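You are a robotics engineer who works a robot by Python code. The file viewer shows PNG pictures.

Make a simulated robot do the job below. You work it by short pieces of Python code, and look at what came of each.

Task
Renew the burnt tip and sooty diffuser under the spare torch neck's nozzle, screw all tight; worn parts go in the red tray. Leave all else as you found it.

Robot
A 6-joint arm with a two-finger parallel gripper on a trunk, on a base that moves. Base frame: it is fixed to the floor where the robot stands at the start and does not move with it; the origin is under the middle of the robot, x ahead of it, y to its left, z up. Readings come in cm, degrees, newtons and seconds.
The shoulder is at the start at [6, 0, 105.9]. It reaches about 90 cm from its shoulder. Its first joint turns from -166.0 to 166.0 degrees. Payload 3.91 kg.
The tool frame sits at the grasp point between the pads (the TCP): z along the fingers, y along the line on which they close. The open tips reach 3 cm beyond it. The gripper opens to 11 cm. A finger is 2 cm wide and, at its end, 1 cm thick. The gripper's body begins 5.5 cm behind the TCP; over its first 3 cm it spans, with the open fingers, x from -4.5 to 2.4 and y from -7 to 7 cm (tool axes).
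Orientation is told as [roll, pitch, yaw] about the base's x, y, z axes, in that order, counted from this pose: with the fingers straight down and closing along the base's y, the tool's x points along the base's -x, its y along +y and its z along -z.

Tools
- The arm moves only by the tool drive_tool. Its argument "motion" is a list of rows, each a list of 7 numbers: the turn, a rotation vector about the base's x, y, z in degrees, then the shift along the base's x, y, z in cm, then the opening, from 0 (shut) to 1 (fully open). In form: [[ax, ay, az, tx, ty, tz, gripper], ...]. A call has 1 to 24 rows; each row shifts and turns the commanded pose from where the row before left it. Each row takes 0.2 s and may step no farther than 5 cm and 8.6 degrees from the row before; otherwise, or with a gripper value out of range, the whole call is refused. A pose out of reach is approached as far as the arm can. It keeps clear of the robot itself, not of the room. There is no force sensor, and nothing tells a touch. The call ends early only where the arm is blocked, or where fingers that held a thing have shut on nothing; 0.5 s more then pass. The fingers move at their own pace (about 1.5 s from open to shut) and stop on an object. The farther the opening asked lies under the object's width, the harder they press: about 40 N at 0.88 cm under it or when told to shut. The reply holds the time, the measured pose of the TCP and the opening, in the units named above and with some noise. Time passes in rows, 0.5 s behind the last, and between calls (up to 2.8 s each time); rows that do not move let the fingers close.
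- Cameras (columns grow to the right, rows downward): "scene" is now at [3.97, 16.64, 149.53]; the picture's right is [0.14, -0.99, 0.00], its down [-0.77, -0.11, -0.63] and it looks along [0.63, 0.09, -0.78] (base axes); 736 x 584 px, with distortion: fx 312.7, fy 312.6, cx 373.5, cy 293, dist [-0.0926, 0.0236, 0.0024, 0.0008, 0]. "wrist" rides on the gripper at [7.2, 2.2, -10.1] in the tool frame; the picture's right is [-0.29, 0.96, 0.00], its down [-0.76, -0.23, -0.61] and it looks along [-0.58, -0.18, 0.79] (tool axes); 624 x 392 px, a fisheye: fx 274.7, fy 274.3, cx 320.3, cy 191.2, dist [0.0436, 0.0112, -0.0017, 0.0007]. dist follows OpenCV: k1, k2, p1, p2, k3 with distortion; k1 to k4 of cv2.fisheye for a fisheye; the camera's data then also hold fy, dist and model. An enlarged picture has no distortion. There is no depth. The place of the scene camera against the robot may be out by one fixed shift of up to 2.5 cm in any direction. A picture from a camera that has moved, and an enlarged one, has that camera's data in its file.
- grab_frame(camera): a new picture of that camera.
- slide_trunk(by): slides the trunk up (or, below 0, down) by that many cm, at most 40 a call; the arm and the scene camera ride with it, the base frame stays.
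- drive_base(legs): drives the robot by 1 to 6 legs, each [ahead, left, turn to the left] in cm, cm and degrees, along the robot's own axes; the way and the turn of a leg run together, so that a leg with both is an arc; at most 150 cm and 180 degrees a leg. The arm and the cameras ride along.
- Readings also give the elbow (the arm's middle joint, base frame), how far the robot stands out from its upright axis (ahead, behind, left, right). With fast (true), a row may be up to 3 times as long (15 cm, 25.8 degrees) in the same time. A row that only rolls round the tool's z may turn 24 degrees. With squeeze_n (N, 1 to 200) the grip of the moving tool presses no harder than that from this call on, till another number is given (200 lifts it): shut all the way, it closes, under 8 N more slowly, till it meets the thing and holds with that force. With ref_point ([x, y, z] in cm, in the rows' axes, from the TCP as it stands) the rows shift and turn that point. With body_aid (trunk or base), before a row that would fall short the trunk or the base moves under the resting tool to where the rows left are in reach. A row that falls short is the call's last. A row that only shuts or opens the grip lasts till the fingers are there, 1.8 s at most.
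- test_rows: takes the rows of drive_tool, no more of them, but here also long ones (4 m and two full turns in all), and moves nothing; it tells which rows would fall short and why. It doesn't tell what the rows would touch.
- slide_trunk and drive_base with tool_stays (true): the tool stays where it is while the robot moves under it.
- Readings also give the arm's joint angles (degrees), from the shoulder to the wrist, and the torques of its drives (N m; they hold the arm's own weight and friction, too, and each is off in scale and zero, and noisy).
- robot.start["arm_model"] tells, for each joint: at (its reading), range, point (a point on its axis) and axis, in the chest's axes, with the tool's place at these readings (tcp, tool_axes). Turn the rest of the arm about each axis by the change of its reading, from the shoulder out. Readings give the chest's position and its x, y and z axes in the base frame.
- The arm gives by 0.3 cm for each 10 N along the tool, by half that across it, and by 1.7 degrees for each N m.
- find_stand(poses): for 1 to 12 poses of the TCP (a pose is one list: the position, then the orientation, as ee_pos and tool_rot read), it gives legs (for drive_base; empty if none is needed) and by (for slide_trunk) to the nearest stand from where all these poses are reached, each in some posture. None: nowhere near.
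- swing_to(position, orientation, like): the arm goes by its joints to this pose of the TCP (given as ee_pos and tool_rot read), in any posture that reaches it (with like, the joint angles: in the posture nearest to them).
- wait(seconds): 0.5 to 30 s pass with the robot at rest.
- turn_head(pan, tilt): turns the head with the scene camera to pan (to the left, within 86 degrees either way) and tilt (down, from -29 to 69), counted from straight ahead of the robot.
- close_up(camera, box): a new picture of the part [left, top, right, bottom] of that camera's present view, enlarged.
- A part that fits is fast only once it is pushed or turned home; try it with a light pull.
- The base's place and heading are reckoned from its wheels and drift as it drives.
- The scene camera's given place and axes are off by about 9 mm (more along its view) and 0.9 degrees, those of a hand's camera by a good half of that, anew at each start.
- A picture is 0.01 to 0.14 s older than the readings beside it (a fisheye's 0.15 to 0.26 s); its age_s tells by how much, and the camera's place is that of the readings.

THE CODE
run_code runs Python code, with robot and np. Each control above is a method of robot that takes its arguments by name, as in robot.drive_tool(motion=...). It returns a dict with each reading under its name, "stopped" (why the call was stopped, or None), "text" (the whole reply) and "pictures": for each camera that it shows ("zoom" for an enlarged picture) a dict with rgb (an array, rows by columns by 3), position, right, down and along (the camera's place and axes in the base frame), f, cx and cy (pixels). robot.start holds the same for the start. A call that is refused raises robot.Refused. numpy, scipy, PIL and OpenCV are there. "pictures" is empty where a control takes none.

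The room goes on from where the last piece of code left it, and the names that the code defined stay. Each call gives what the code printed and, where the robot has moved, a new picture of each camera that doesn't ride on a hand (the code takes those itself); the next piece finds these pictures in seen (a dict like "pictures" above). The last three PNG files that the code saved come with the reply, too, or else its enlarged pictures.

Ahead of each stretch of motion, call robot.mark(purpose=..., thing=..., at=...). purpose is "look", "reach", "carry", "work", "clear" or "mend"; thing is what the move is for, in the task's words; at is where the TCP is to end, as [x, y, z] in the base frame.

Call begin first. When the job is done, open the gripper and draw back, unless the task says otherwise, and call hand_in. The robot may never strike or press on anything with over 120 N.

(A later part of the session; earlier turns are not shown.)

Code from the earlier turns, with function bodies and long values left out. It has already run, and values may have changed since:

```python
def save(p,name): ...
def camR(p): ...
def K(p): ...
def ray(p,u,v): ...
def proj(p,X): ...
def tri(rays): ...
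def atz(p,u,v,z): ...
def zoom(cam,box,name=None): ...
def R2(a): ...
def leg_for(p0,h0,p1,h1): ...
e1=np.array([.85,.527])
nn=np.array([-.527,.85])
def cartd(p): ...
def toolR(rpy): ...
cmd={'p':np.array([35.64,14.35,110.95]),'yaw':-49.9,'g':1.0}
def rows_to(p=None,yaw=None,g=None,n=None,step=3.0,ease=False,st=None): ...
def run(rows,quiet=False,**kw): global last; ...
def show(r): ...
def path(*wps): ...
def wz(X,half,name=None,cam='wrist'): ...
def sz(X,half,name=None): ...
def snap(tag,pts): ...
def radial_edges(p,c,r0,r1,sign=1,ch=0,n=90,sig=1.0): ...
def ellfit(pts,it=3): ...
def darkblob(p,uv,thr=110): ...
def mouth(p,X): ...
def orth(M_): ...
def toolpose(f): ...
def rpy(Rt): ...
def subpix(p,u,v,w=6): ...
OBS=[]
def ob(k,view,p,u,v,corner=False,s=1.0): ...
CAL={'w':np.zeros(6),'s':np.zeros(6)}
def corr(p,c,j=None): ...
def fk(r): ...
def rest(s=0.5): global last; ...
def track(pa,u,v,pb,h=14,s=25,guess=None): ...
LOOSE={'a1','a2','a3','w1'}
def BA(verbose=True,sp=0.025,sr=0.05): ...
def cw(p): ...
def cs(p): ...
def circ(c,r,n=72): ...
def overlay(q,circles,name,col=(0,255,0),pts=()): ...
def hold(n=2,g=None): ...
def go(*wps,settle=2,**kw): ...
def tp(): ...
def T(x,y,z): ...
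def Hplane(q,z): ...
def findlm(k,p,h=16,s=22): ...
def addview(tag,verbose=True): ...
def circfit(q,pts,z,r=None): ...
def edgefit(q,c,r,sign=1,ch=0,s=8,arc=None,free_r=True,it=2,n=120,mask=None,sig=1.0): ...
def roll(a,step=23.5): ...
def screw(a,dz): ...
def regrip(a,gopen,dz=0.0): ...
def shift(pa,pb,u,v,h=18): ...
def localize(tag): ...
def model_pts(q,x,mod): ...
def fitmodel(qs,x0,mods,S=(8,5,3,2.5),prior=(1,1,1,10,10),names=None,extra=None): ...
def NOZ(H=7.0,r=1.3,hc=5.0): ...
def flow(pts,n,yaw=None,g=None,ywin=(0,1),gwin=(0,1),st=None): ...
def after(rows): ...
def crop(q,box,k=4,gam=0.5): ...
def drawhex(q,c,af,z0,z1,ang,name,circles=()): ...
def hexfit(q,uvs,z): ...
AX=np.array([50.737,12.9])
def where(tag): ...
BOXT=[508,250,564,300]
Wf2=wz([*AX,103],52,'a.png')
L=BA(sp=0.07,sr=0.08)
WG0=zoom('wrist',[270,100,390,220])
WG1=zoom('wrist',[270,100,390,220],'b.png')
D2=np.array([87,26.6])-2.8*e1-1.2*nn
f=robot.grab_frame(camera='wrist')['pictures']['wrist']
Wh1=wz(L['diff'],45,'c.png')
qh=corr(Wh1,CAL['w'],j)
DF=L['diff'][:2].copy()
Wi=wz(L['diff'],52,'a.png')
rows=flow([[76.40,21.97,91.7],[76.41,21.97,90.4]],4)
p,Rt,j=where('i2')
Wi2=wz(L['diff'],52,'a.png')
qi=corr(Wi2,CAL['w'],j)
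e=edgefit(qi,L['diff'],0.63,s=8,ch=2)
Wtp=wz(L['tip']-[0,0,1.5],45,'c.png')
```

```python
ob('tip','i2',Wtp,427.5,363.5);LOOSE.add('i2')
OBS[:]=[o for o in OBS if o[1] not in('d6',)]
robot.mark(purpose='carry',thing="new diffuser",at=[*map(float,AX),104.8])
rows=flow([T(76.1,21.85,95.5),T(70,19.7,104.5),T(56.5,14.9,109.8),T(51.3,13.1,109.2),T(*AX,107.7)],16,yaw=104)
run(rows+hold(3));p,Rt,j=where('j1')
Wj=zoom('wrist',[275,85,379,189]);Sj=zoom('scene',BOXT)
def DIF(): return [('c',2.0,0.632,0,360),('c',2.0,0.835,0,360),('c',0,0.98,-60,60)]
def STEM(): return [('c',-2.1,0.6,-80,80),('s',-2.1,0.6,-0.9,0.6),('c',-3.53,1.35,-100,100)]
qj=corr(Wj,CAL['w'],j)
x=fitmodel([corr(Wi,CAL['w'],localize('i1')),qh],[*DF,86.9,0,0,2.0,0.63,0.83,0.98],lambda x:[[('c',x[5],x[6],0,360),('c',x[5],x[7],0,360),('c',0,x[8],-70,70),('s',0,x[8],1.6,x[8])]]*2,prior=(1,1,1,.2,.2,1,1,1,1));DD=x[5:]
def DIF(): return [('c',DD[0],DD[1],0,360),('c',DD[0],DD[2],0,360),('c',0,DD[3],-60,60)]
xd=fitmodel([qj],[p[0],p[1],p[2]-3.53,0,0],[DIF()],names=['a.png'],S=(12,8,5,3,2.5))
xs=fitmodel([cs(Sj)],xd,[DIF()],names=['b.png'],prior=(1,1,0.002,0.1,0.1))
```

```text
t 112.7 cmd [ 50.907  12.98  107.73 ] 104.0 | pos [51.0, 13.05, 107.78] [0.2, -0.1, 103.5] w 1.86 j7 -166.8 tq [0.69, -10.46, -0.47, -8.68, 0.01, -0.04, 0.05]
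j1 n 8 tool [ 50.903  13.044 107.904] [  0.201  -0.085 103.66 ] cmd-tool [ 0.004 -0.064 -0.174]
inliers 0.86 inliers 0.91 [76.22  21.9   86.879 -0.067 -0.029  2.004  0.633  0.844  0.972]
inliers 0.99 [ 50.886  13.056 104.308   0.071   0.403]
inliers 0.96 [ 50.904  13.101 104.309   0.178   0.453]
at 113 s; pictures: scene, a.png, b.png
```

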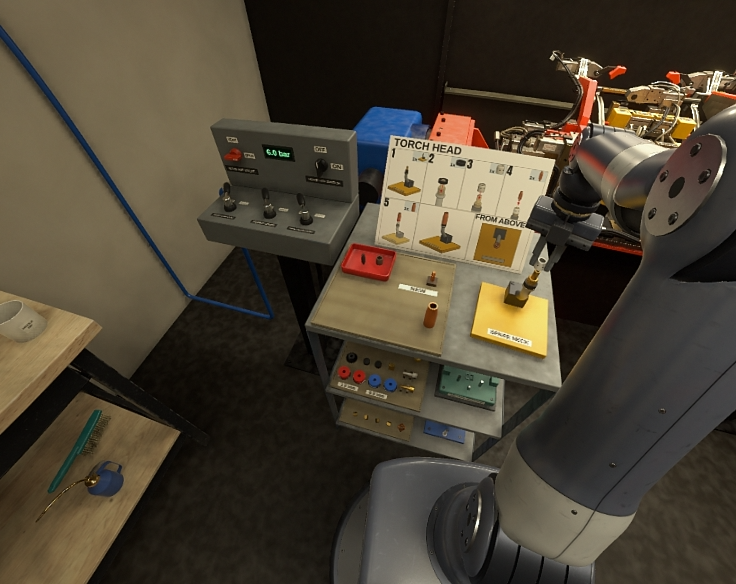

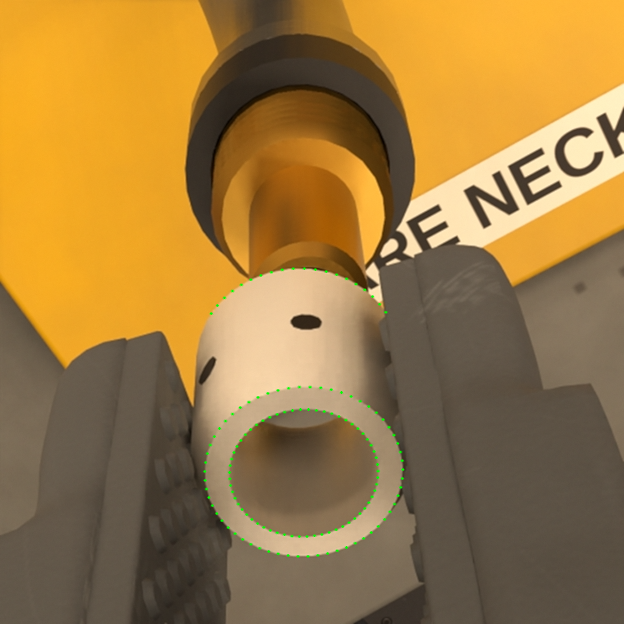

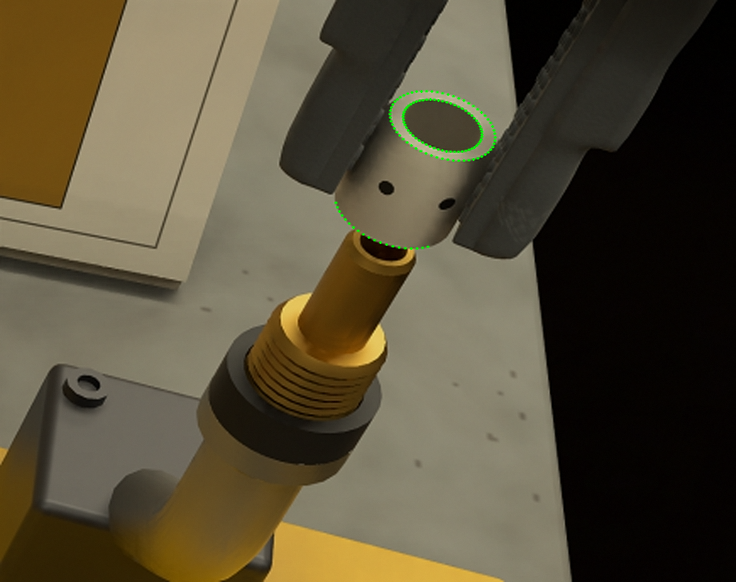

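```python
AX=np.array([50.75,12.905])
xst=fitmodel([qj,cs(Sj)],[*AX,103.36,0,0,-2.15,0.6,-3.53,1.35,0.9],lambda x:[[('c',x[5],x[6],-80,80),('s',x[5],x[6],-0.5,x[6]),('c',x[7],x[8],-100,100),('c',x[5],x[9],-100,100)]]*2,prior=(1,1,.001,.05,.05,1,1,1,1,1),S=(5,3,2.5));SD=xst[5:]
def STEM(): return [('c',SD[0],SD[1],-80,80),('s',SD[0],SD[1],-1.0,SD[1]),('c',SD[2],SD[3],-100,100),('c',SD[0],SD[4],-100,100)]
def align(tag,model,dz,stem,wbox=[275,85,379,189]):
    p,Rt,j=where(tag)
    q=corr(zoom('wrist',wbox),CAL['w'],j);s=cs(zoom('scene',BOXT))
    xd=fitmodel([q],[*(p+Rt@dz),0,0],[model[0]],names=['a.png'],S=(10,6,4,2.5))
    xs=fitmodel([s],xd,[model[1]],names=['b.png'],prior=(1,1,0.002,0.1,0.1),S=(4,3,2))
    a=fitmodel([q],[*AX,103.36,0,0],[stem],prior=(1,1,.001,.01,.01),S=(6,4,2.5));b=fitmodel([s],[*AX,103.36,0,0],[stem],prior=(1,1,.001,.01,.01),S=(4,3,2))
    print('in tool',Rt.T@(xd[:3]-p),'ERR wrist',(xd-a)[:3],'scene',(xs-b)[:3]);return xd,a,xs,b
run([[0,0,0,-0.14/3,-0.15/3,-0.62/3,0.0]]*3+hold(2))
_=align('j2',(DIF(),DIF()),[0,0,3.58],STEM())
```

```text
inliers 0.87 inliers 0.73 [ 50.751  12.909 103.36    0.114   0.023  -2.212   0.603  -3.522   1.351   0.902]
t 115.0 cmd [ 50.767  12.83  107.11 ] 104.0 | pos [50.76, 12.91, 107.06] [0.2, -0.1, 103.5] w 1.86 j7 -167.1 tq [0.37, -10.25, -0.19, -8.3, -0.02, 0.0, 0.02]
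j2 n 8 tool [ 50.689  12.83  107.097] [  0.244  -0.099 103.667] cmd-tool [ 0.078 -0.     0.013]
inliers 0.96 [ 50.67   12.842 103.501   0.138   0.452]
inliers 0.96 [ 50.673  12.914 103.502   0.225   0.467]
inliers 0.8 [ 50.743  12.91  103.36    0.003   0.001]
inliers 0.92 [ 50.764  12.914 103.36    0.004  -0.001]
in tool [-0.01   0.001  3.596] ERR wrist [-0.073 -0.068  0.141] scene [-0.091  0.     0.142]
at 115 s; pictures: scene, a.png, b.png
```

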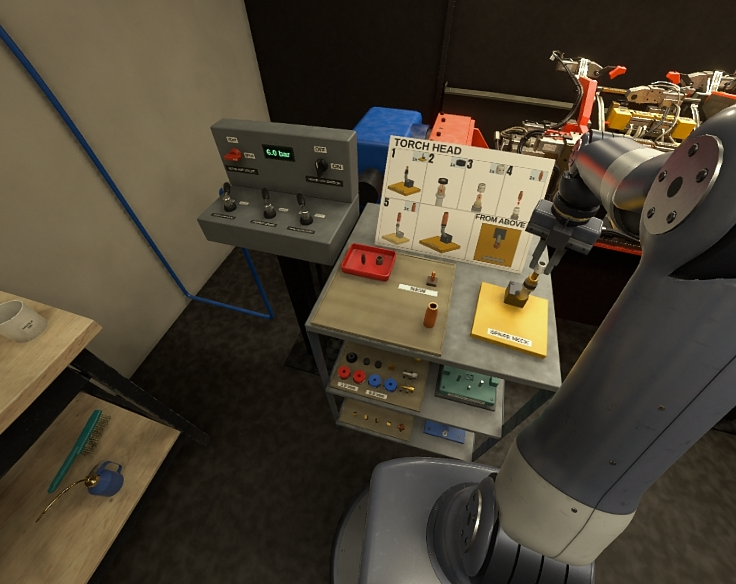

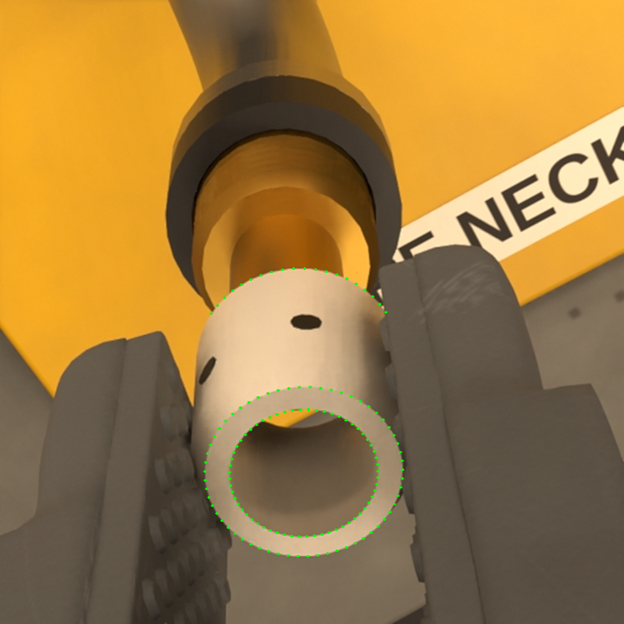

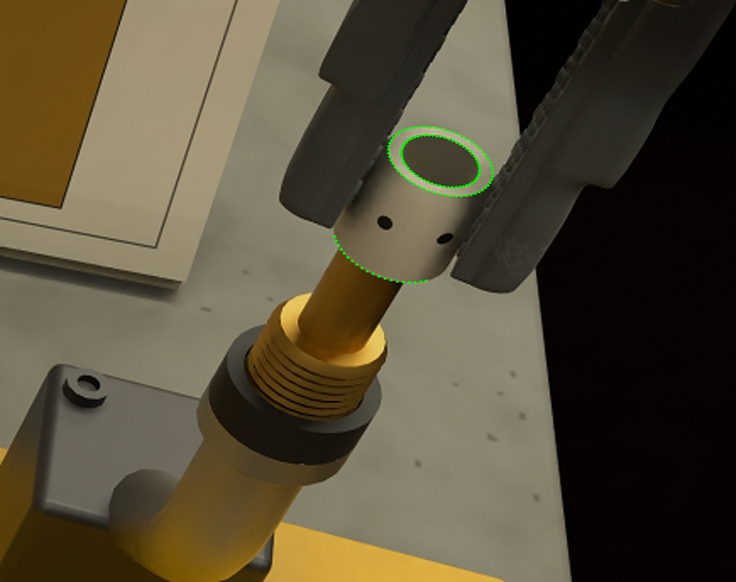

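```python
robot.mark(purpose='work',thing="new diffuser",at=[*map(float,AX),104.7])
run([[0,0,0,0.07,0.045,-0.05,0.0]]+[[0,0,0,0,0,-0.2,0.0]]*4+hold(2))
_=align('j3',(DIF(),DIF()),[0,0,3.58],[STEM()[2]])
```

```text
t 116.7 cmd [ 50.837  12.875 106.26 ] 104.0 | pos [50.7, 12.91, 106.0] [0.2, 0.1, 103.5] w 1.86 j7 -167.1 tq [0.48, -10.6, -0.62, -8.06, -0.07, 0.15, 0.03]
j3 n 8 tool [ 50.666  12.89  106.158] [  0.091   0.176 103.681] cmd-tool [ 0.171 -0.015  0.102]
inliers 0.97 [ 50.66   12.887 102.562  -0.038   0.714]
inliers 0.96 [ 50.686  12.931 102.564   0.084   0.689]
inliers 0.85 [ 50.728  12.918 103.36   -0.      0.   ]
inliers 0.79 [ 50.753  12.906 103.36    0.001   0.   ]
in tool [-0.009  0.001  3.595] ERR wrist [-0.069 -0.031 -0.797] scene [-0.067  0.025 -0.796]
at 117 s; pictures: scene, a.png, b.png
```

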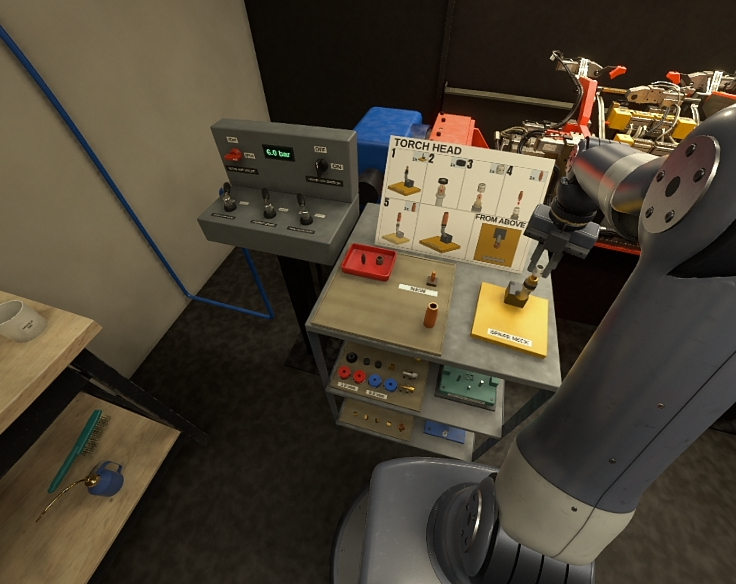

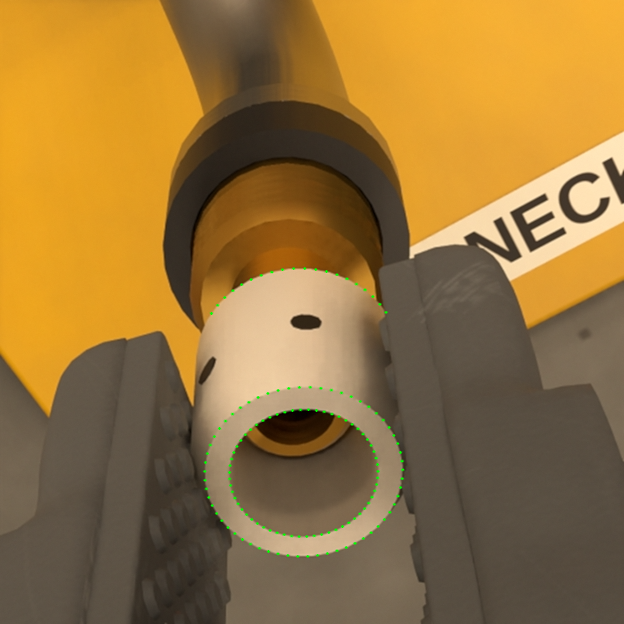

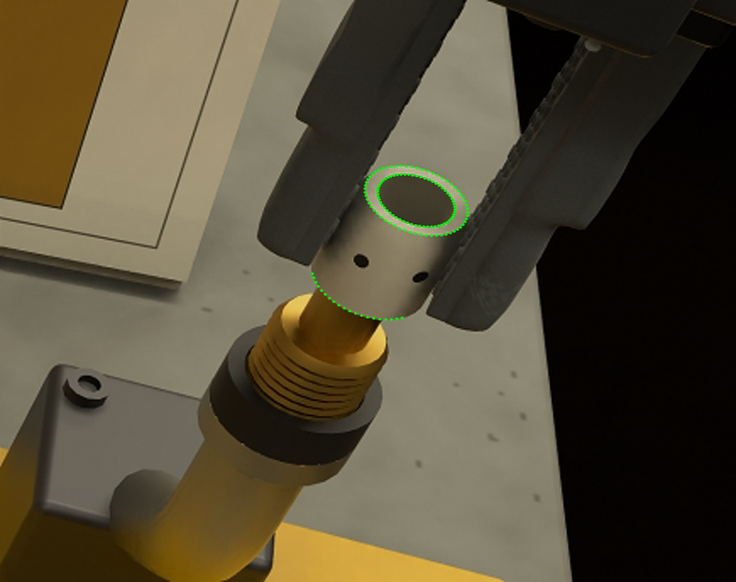

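```python
run([[0,0,0,0.02,0.005,dz,0.0] for dz in (-0.45,-0.45,-0.4)]+[[0,0,0,0,0,-0.25,0.0],[0,0,0,0,0,-0.2,0.0]]+hold(2))
_=align('j4',(DIF(),DIF()),[0,0,3.55],[STEM()[2]])
xo=fitmodel([corr(Wf2,CAL['w'],localize('f2'))],[*AX,101.15,0,0],[DIF()],S=(6,4,2.5))
```

```text
t 118.7 cmd [ 50.897  12.89  104.51 ] 104.0 | pos [50.96, 12.97, 104.66] [0.0, 0.0, 103.8] w 1.84 j7 -167.4 tq [0.71, -8.92, -0.78, -5.43, 0.04, 0.15, -0.05]
j4 n 8 tool [ 50.763  12.918 104.755] [  0.137   0.036 103.609] cmd-tool [ 0.134 -0.028 -0.245]
inliers 0.89 [ 50.751  12.923 101.172   0.032   0.228]
inliers 0.81 [ 50.756  12.96  101.174   0.121   0.079]
inliers 0.71 [ 50.747  12.908 103.36    0.001   0.   ]
inliers 0.76 [ 50.754  12.891 103.36    0.      0.   ]
in tool [-0.01   0.002  3.582] ERR wrist [ 0.004  0.015 -2.188] scene [ 0.002  0.069 -2.186]
inliers 0.81 [ 50.741  12.867 101.151   0.058   0.084]
at 119 s; pictures: scene, a.png, b.png
```

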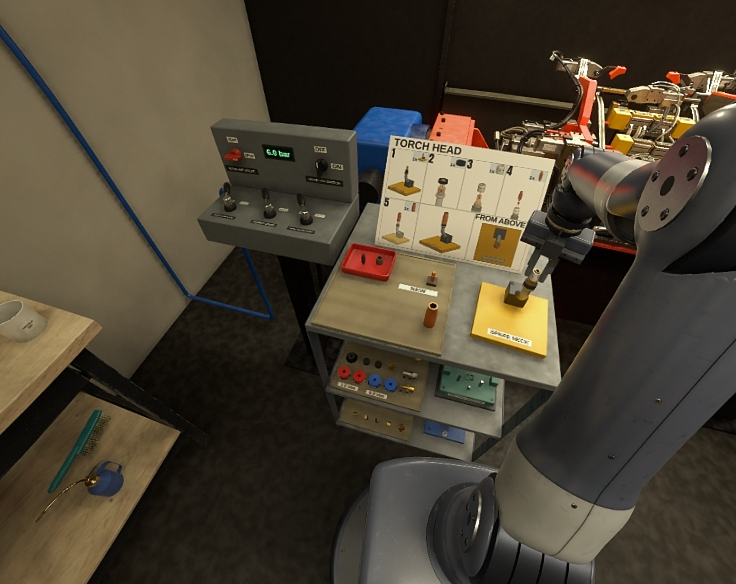

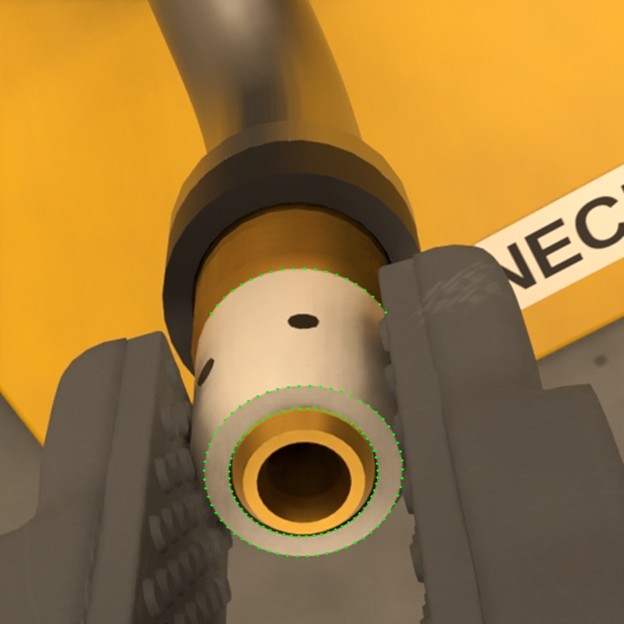

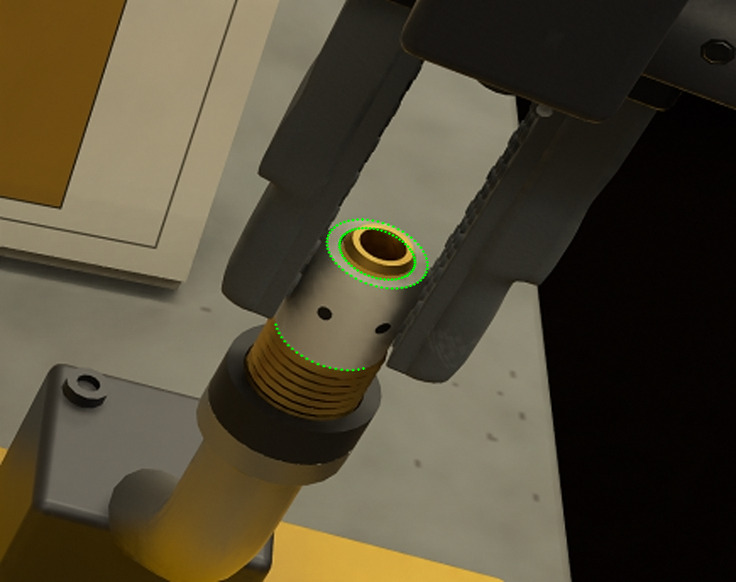

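```python
print('old one in grip, before/after lift',shift(WG1,WG0,289,206))
A0=zoom('scene',BOXT)
run([[0,0,0,0,0,0.2,0.0]]*2+hold(1))
A1=zoom('scene',BOXT,'c.png');print(shift(A0,A1,324,313,12),shift(A0,A1,430,372),shift(A0,A1,300,470))
_=align('j5',(DIF(),DIF()),[0,0,3.58],[STEM()[2]])
```

```text
old one in grip, before/after lift [0.838 0.459 0.977]
t 119.8 cmd [ 50.897  12.89  104.91 ] 104.0 | pos [50.87, 12.95, 104.98] [0.0, 0.0, 103.8] w 1.84 j7 -167.5 tq [0.54, -10.97, -0.67, -8.38, -0.03, 0.31, 0.07]
[ 7.869 -4.032  0.989] [ 8.054 -4.03   0.993] [1.423 0.456 0.985]
j5 n 8 tool [ 50.683  12.92  104.873] [  0.061   0.106 103.995] cmd-tool [ 0.214 -0.03   0.037]
inliers 0.97 [ 50.679  12.921 101.294   0.002   0.133]
inliers 0.95 [ 50.716  12.907 101.296  -0.001   0.199]
inliers 0.71 [ 50.729  12.925 103.36    0.      0.   ]
inliers 0.74 [ 50.755  12.9   103.36    0.001   0.   ]
in tool [-0.009 -0.001  3.579] ERR wrist [-0.049 -0.003 -2.066] scene [-0.038  0.007 -2.064]
at 120 s; pictures: scene, c.png, a.png, b.png
```

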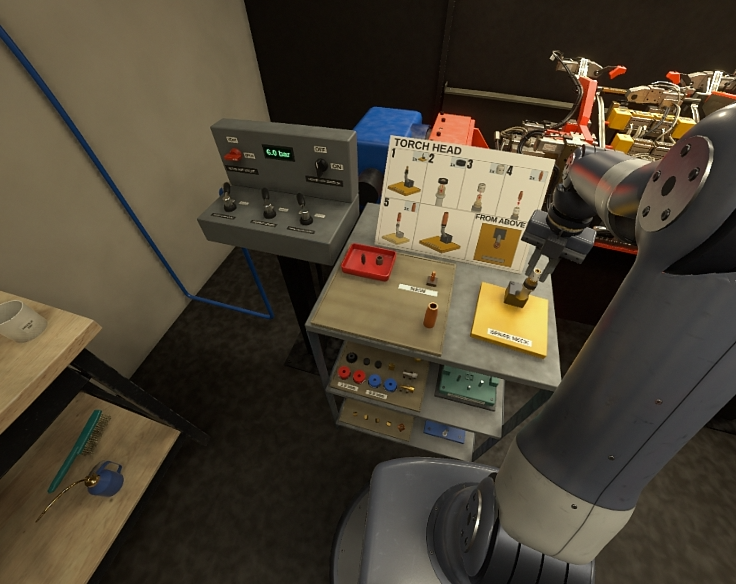

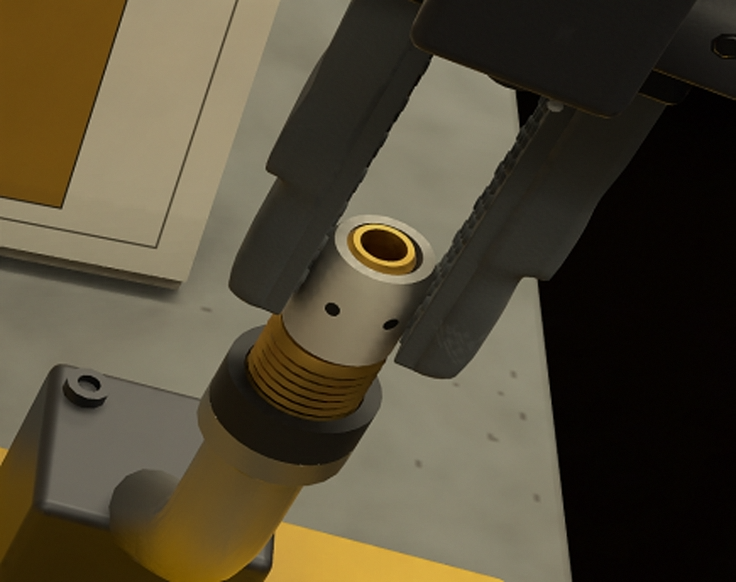

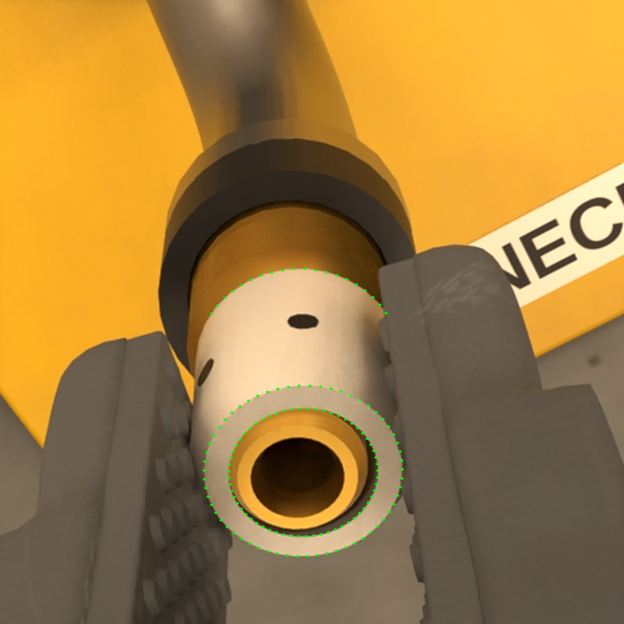

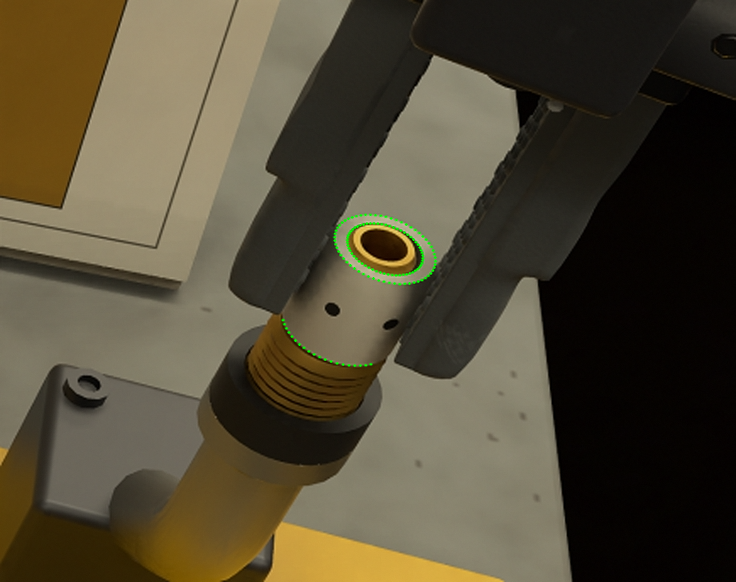

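```python
run([[0,0,0,0.01,0,dz,0.0] for dz in (0.4,0.7,0.8,0.6)]+hold(2),squeeze_n=28)
xd,a,xs,b=align('j6',(DIF(),DIF()),[0,0,3.58],STEM())
```

```text
t 121.1 cmd [ 50.937  12.89  107.41 ] 104.0 | pos [51.09, 12.88, 107.28] [0.0, 0.0, 103.8] w 1.79 j7 -167.4 tq [0.84, -10.07, -0.57, -8.39, 0.06, 0.01, 0.02]
j6 n 8 tool [ 50.842  12.814 107.374] [  0.124   0.005 103.997] cmd-tool [0.095 0.076 0.036]
inliers 0.93 [ 50.832  12.817 103.802   0.085   0.092]
inliers 0.95 [ 50.843  12.884 103.804   0.077   0.171]
inliers 0.86 [ 50.75   12.895 103.36    0.006  -0.001]
inliers 0.92 [ 50.762  12.906 103.36    0.004  -0.   ]
in tool [-0.005  0.002  3.571] ERR wrist [ 0.082 -0.079  0.442] scene [ 0.081 -0.022  0.444]
at 121 s; pictures: scene, a.png, b.png
```

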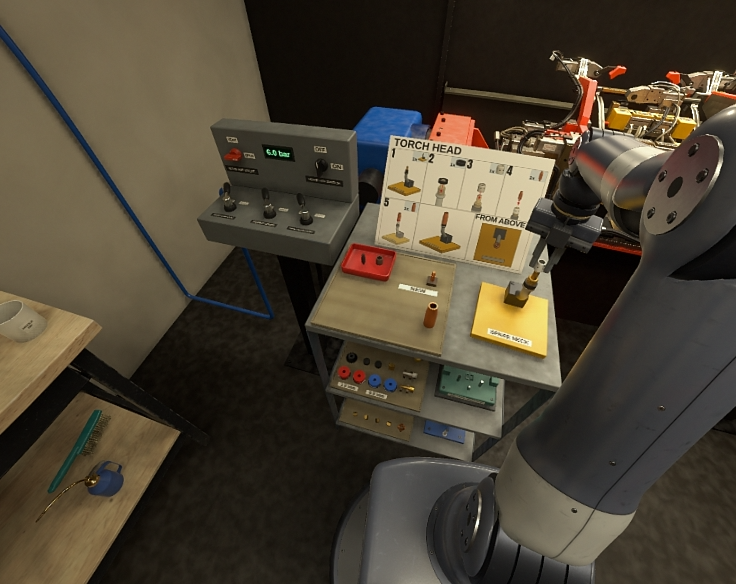

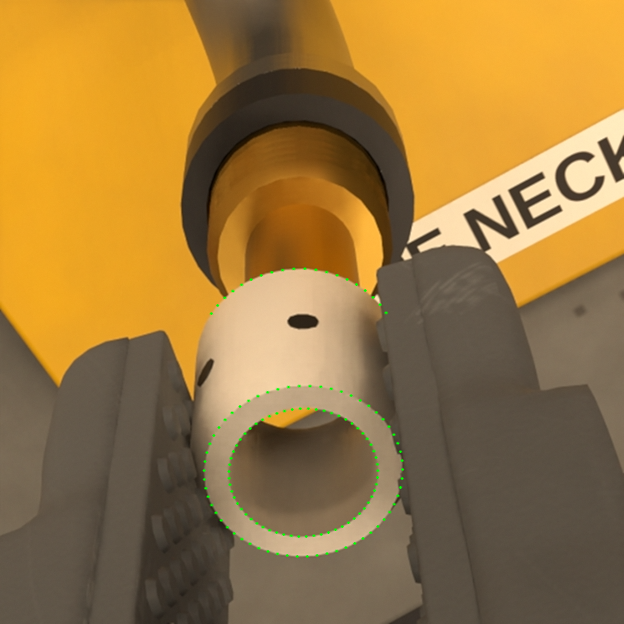

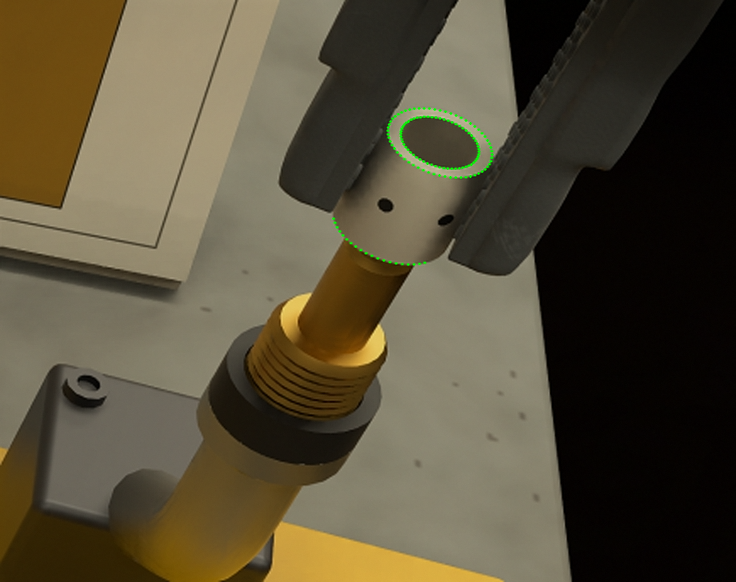

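```python
r=run([[0,0,0,-0.03,0.02,-0.15,0.0]]*2+[[0,0,0,0,0,-0.22,0.0]]*4)
if r['ee_pos'][2]-cmd['p'][2]<0.3 and r['joint torques'][3]<-6.5:
    run([[0,0,0,0,0,dz,0.0] for dz in (-0.5,-0.5,-0.4,-0.3,-0.28)]+hold(2))
    _=align('j7',(DIF(),DIF()),[0,0,3.55],[STEM()[2]]);A2=zoom('scene',BOXT);print(shift(A0,A2,324,313,12),shift(A0,A2,300,470))
else: zoom('scene',BOXT,'a.png')
```

```text
t 122.6 cmd [ 50.877  12.93  106.23 ] 104.0 | pos [50.91, 13.01, 106.23] [0.0, 0.0, 103.8] w 1.79 j7 -167.4 tq [1.17, -10.25, -0.29, -8.5, 0.08, 0.0, 0.01]
t 124.1 cmd [ 50.877  12.93  104.25 ] 104.0 | pos [51.0, 13.0, 104.58] [0.0, 0.1, 103.8] w 1.79 j7 -167.5 tq [0.66, -8.03, -0.42, -5.18, 0.04, 0.16, 0.02]
j7 n 8 tool [ 50.703  12.885 104.741] [  0.062   0.152 103.964] cmd-tool [ 0.174  0.045 -0.491]
inliers 0.81 [ 50.7    12.884 101.165  -0.029   0.204]
inliers 0.84 [ 50.717  12.916 101.166   0.081   0.159]
inliers 0.71 [ 50.736  12.91  103.36    0.     -0.   ]
inliers 0.74 [ 50.754  12.905 103.36    0.      0.   ]
in tool [-0.009 -0.001  3.576] ERR wrist [-0.036 -0.026 -2.195] scene [-0.037  0.012 -2.194]
[3.416 0.193 0.983] [-0.424 -0.033  0.998]
at 124 s; pictures: scene, a.png, b.png
```

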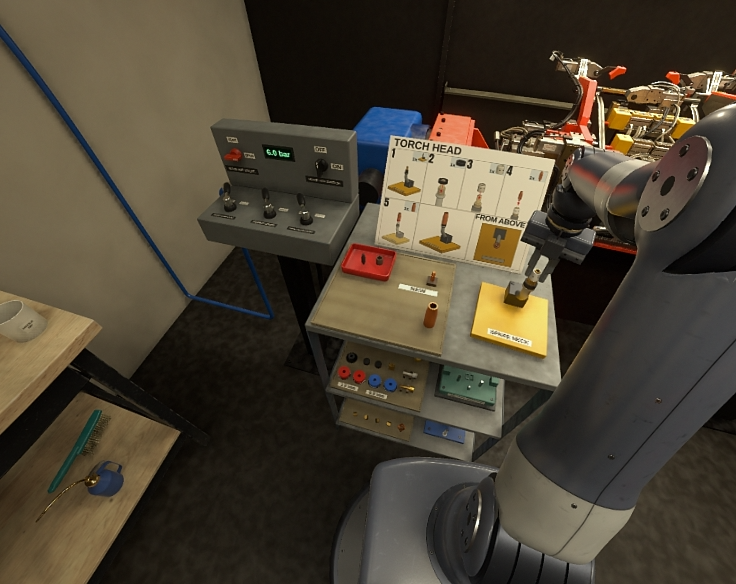

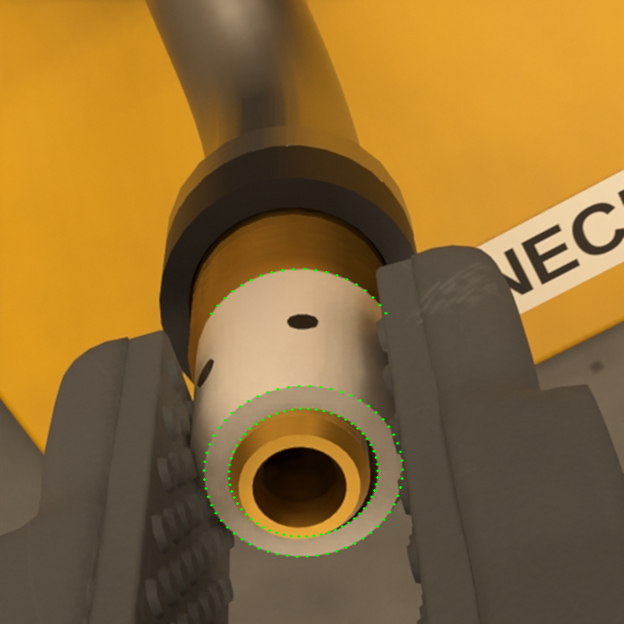

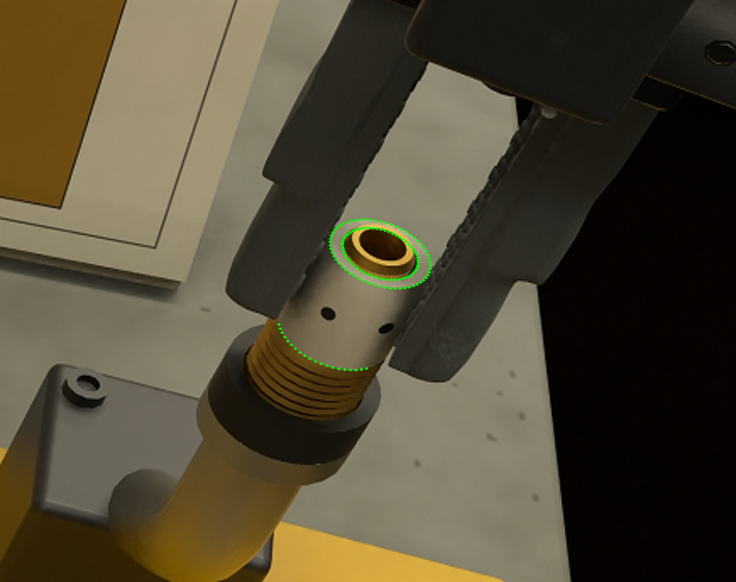

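```python
qt=corr(Wtp,CAL['w'],localize('i2'))
hx=hexfit(qt,[(297,365),(284,298),(346,235),(424,239)],89.7);hexfit(qt,[(199,217),(253,158),(320,162)],87.87)
robot.mark(purpose='clear',thing="new diffuser",at=[*map(float,AX),104.7])
run([[0,0,0,0,0,0.35,0.0]]+hold(1,0.27))
TPN=L['tip'][:2].copy()
robot.mark(purpose='reach',thing="new tip",at=[*map(float,TPN),91.35])
ya=120+((hx[3]+30)%60-30);print(ya)
rows=flow([T(*AX,107.8),T(56.5,14.6,109),T(67.5,17.7,102.5),T(70.9,18.7,96.8),T(*TPN,94.6)],14,yaw=ya,ywin=(0.25,1))
run(rows+hold(2));p,Rt,j=where('k1')
Wk=wz(L['tip']-[0,0,1],52,'a.png');qk=corr(Wk,CAL['w'],j);e=edgefit(qk,L['tip'],0.3,s=8,sign=-1,ch=None);print(e,Rt.T@(e[0]-p))
zoom('scene',BOXT,'b.png');0
```

```text
centre [71.064 18.768] R 0.5891832124240071 corner angle mod 60 1.2682125179148755 6.09428224183093e-05
centre [71.09  18.748] R 0.5840742489562841 corner angle mod 60 1.5224816911078847 2.6114189620648164e-05
t 125.0 cmd [ 50.877  12.93  104.6  ] 104.0 | pos [50.86, 12.99, 104.55] [0.0, 0.0, 103.8] w 3.02 j7 -167.4 tq [0.78, -10.93, -0.61, -8.4, 0.06, 0.1, 0.03]
121.26821251791488
t 128.9 cmd [71.285 18.823 94.63 ] 121.3 | pos [71.34, 18.98, 94.59] [0.1, -0.2, 120.8] w 3.02 j7 -161.6 tq [0.85, -13.79, -0.68, -8.22, 0.03, 0.12, -0.03]
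k1 n 4 tool [71.283 18.932 94.557] [  0.062  -0.211 120.774] cmd-tool [ 0.002 -0.109  0.073]
(array([71.132, 18.708, 90.91 ]), np.float64(0.3021675226765415), array([336.105, 322.452])) [0.128 0.24  3.647]
at 129 s; pictures: scene, a.png, b.png
```

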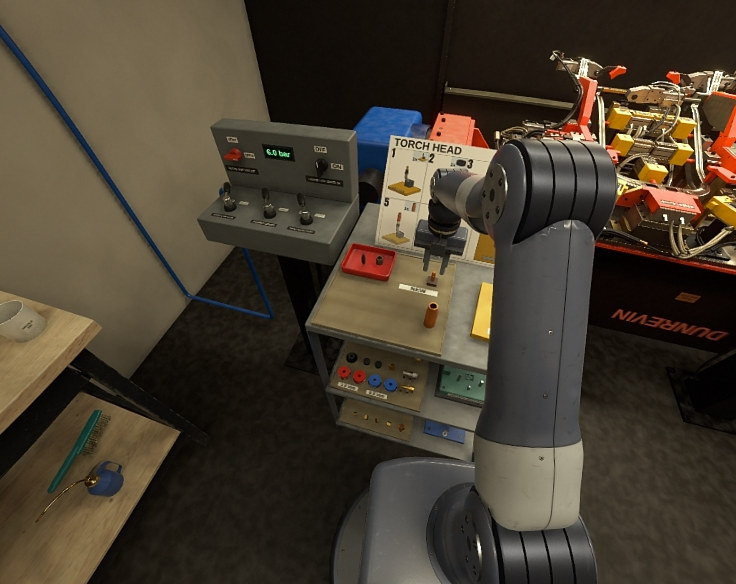

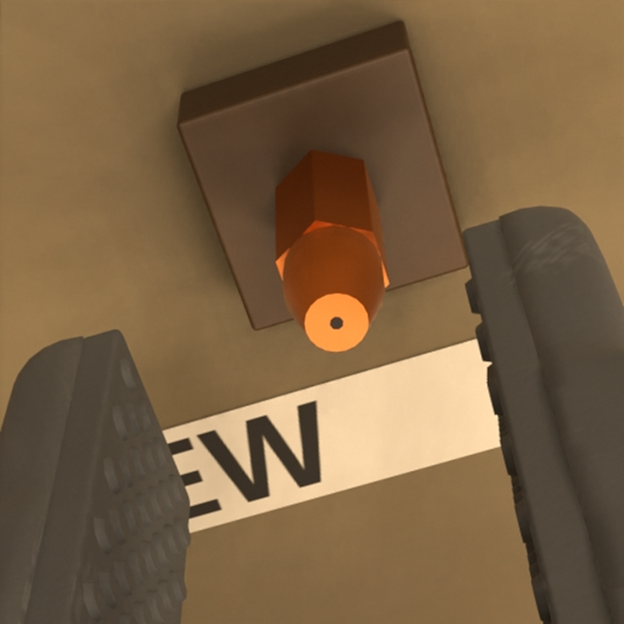

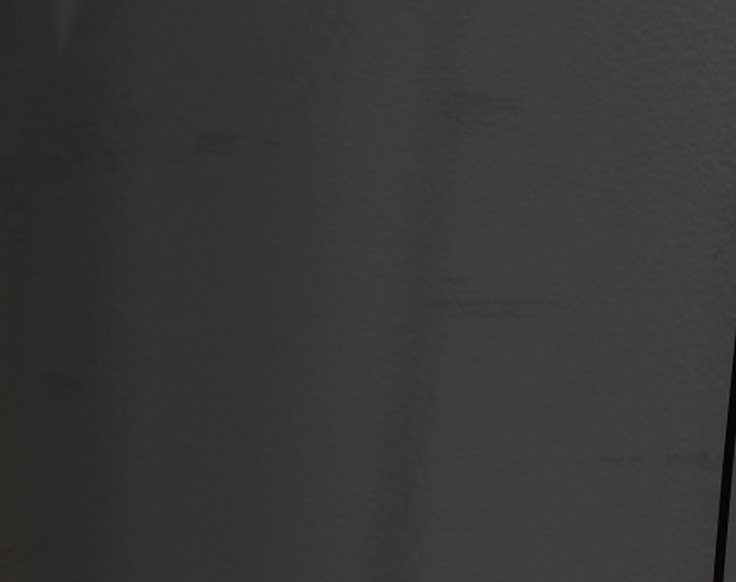

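```python
ob('tip','k1',Wk,*e[2])
c0=cmd['p'].copy()
rows=flow([[c0[0]-0.1,c0[1]-0.15,92.8],[c0[0]-0.1,c0[1]-0.15,91.38]],5,g=0.17,gwin=(0,0.2))
run(rows+hold(3,0.17));p,Rt,j=where('k2')
Wk2=wz(L['tip']-[0,0,1.5],52,'a.png');qk2=corr(Wk2,CAL['w'],j);e=edgefit(qk2,L['tip'],0.3,s=8,sign=-1,ch=None);print(e,Rt.T@(e[0]-p),e[0]-p);ob('tip','k2',Wk2,*e[2])
sz(L['tip'],28,'b.png');0
```

```text
t 130.6 cmd [71.185 18.673 91.38 ] 121.3 | pos [71.22, 18.65, 91.28] [0.1, 0.0, 120.8] w 1.89 j7 -162.0 tq [0.74, -14.38, -0.67, -7.62, 0.06, 0.08, 0.03]
k2 n 4 tool [71.055 18.6   91.365] [  0.122  -0.112 120.953] cmd-tool [0.13  0.072 0.015]
(array([71.131, 18.722, 90.91 ]), np.float64(0.3120633891751471), array([342.045, 389.735])) [-0.065 -0.129  0.455] [ 0.076  0.122 -0.455]
at 131 s; pictures: scene, a.png, b.png
```

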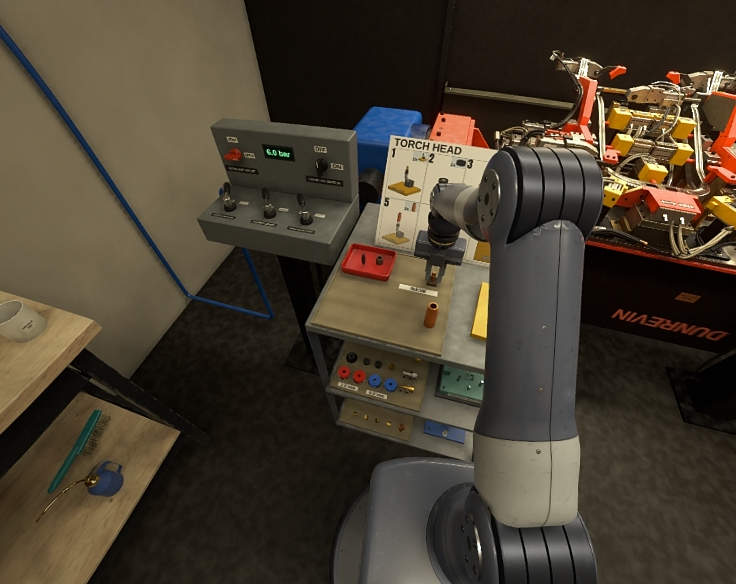

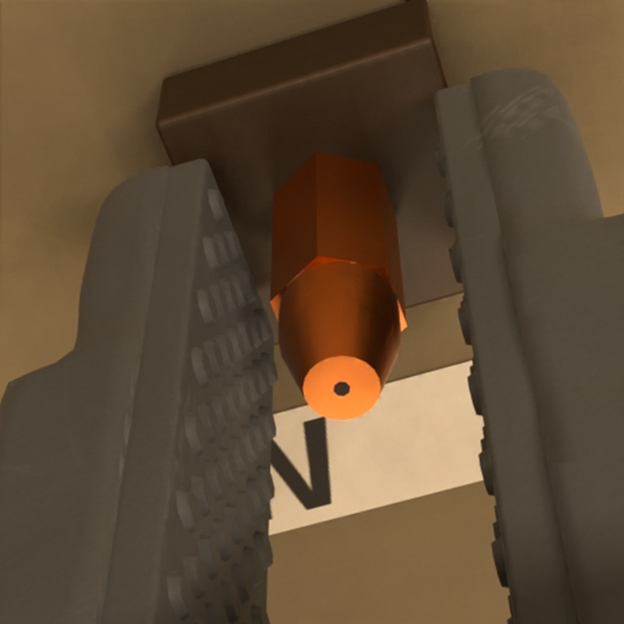

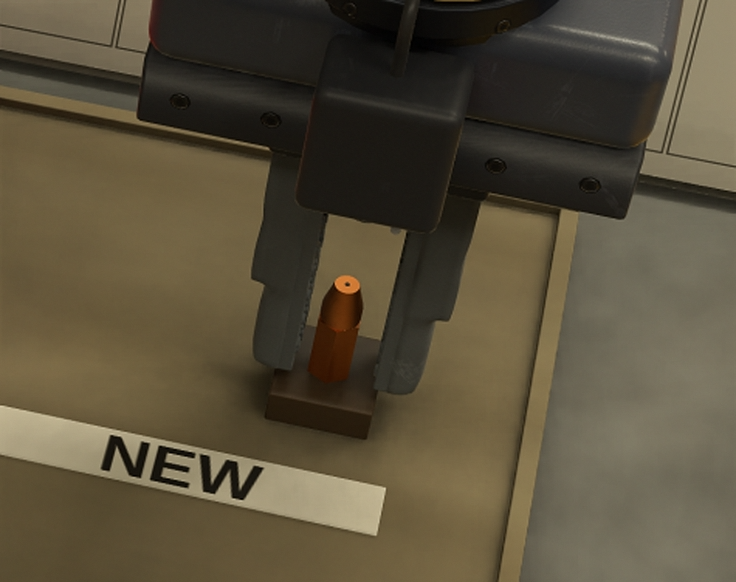

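```python
run([[0,0,0,0.025,0.045,0,0.17]]*2+hold(1,0.0),squeeze_n=30)
p,Rt,j=where('k3');Wk3=zoom('wrist',[275,95,379,199],'a.png');qk3=corr(Wk3,CAL['w'],j)
e=edgefit(qk3,L['tip'],0.3,s=10,sign=-1,ch=None);print(e,Rt.T@(e[0]-p))
robot.mark(purpose='carry',thing="new tip",at=[*map(float,AX),107.3])
run([[0,0,0,0,0,dz,0.0] for dz in (0.3,0.5,0.7,0.9)]+hold(1))
Wk4=zoom('wrist',[275,95,379,199],'b.png');sz(L['tip'],28,'c.png');0
```

```text
t 131.9 cmd [71.235 18.763 91.38 ] 121.3 | pos [71.31, 18.82, 91.52] [0.1, 0.2, 120.8] w 1.03 j7 -161.9 tq [1.48, -14.33, -0.53, -7.7, -0.15, 0.11, -0.03]
k3 n 4 tool [71.057 18.709 91.483] [  0.14    0.131 120.826] cmd-tool [ 0.178  0.054 -0.103]
(array([71.053, 18.703, 90.91 ]), np.float64(0.3164868886575446), array([305.985, 478.712])) [0.001 0.005 0.573]
t 133.0 cmd [71.235 18.763 93.78 ] 121.3 | pos [71.33, 18.79, 93.75] [0.2, 0.3, 120.8] w 1.03 j7 -161.8 tq [0.3, -14.25, -0.82, -8.32, 0.07, 0.16, 0.02]
at 133 s; pictures: scene, a.png, b.png, c.png
```

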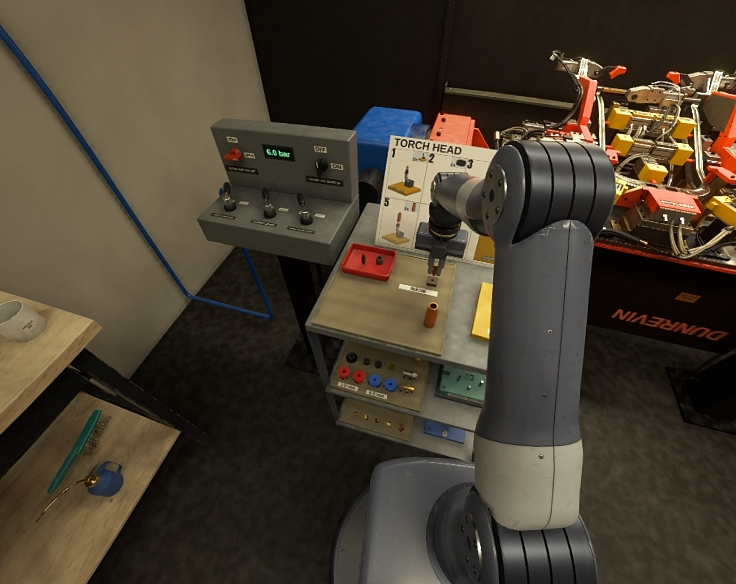

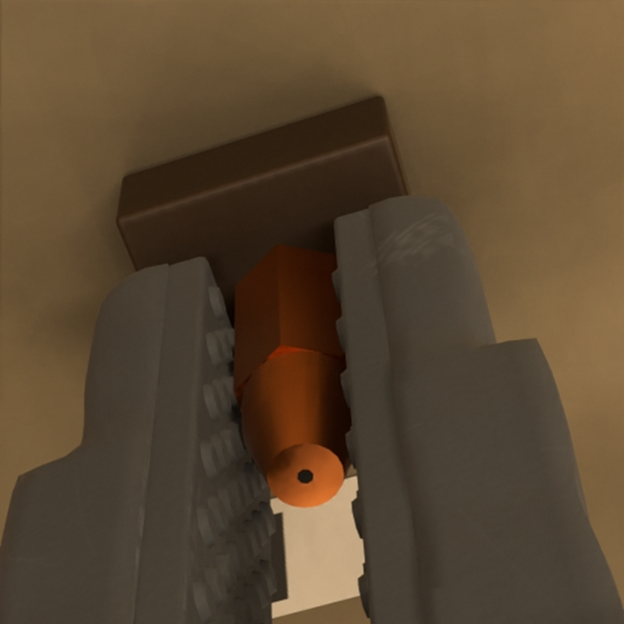

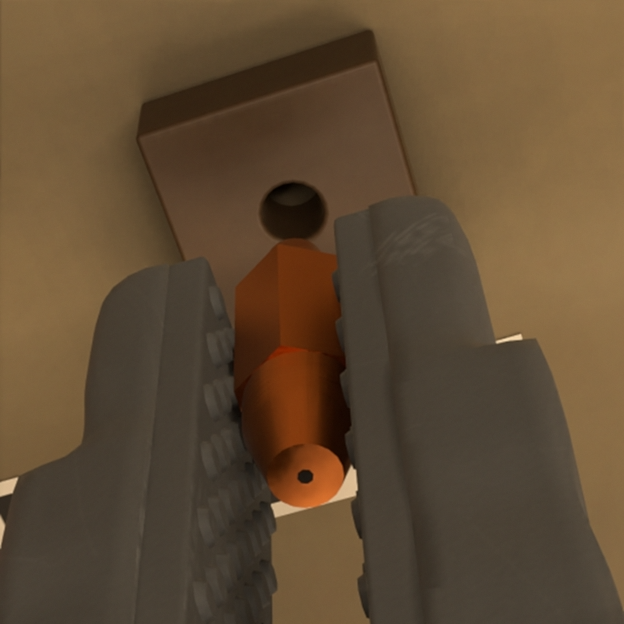

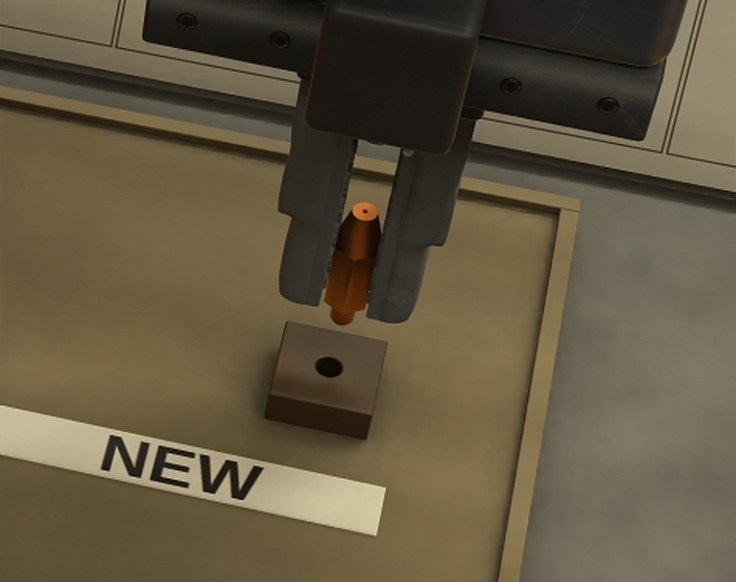

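```python
rows=flow([T(70.3,18.5,98),T(65,17,106),T(55.5,14.4,110.3),T(51.2,13.05,109.8),T(*AX,108.5)],15,yaw=104)
run(rows+hold(3))
def tipalign(tag,show_hole=True):
    p,Rt,j=where(tag);q=corr(zoom('wrist',[275,85,379,189]),CAL['w'],j);s=cs(zoom('scene',BOXT))
    a=fitmodel([q],[*AX,103.36,0,0],[[('c',0,0.393,-75,75),('c',0,0.511,-75,75),('c',SD[2],SD[3],-100,100)]],prior=(1,1,.001,.01,.01),S=(6,4,2.5),names=['a.png'])
    b=fitmodel([s],[*AX,103.36,0,0],[[('c',0,0.393,-100,100),('c',0,0.511,-100,100)]],prior=(1,1,.001,.01,.01),S=(3,2,2))
    top=p+Rt@[0,0,ZT];e=edgefit(q,top,0.31,s=8,sign=0,ch=None);es=edgefit(s,e[0]+[0.01,0.04,0],0.31,s=5,sign=-1,ch=None)
    stud=p+Rt@[0,0,ZT+3.8]
    print('top in tool',Rt.T@(e[0]-p),e[1],'ERR stud',stud-a[:3],'top wrist',e[0]-a[:3],'top scene',es[0]-b[:3],es[1])
    c=crop(s,(290,30,550,330),3,0.7);overlay(c,[(stud+b[:3]-a[:3],0.28),(es[0],0.31)],'b.png')
    return stud-a[:3]
ZT=0.55
err=tipalign('l1')
```

```text
t 137.2 cmd [ 50.92   12.985 108.53 ] 104.0 | pos [50.96, 12.83, 108.52] [0.1, 0.2, 103.9] w 1.03 j7 -167.4 tq [0.52, -10.36, -0.39, -9.33, 0.03, -0.03, 0.03]
l1 n 8 tool [ 50.681  12.884 108.622] [  0.049   0.156 103.953] cmd-tool [ 0.239  0.101 -0.092]
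inliers 0.95 [ 50.73   12.902 103.36    0.001  -0.017]
inliers 0.97 [ 50.768  12.914 103.36    0.001   0.001]
top in tool [0.052 0.005 0.55 ] 0.302360494508657 ERR stud [-0.05  -0.031  0.913] top wrist [-0.041 -0.072  4.713] top scene [-0.003 -0.035  4.712] 0.3047917055443803
at 137 s; pictures: scene, a.png, b.png
```

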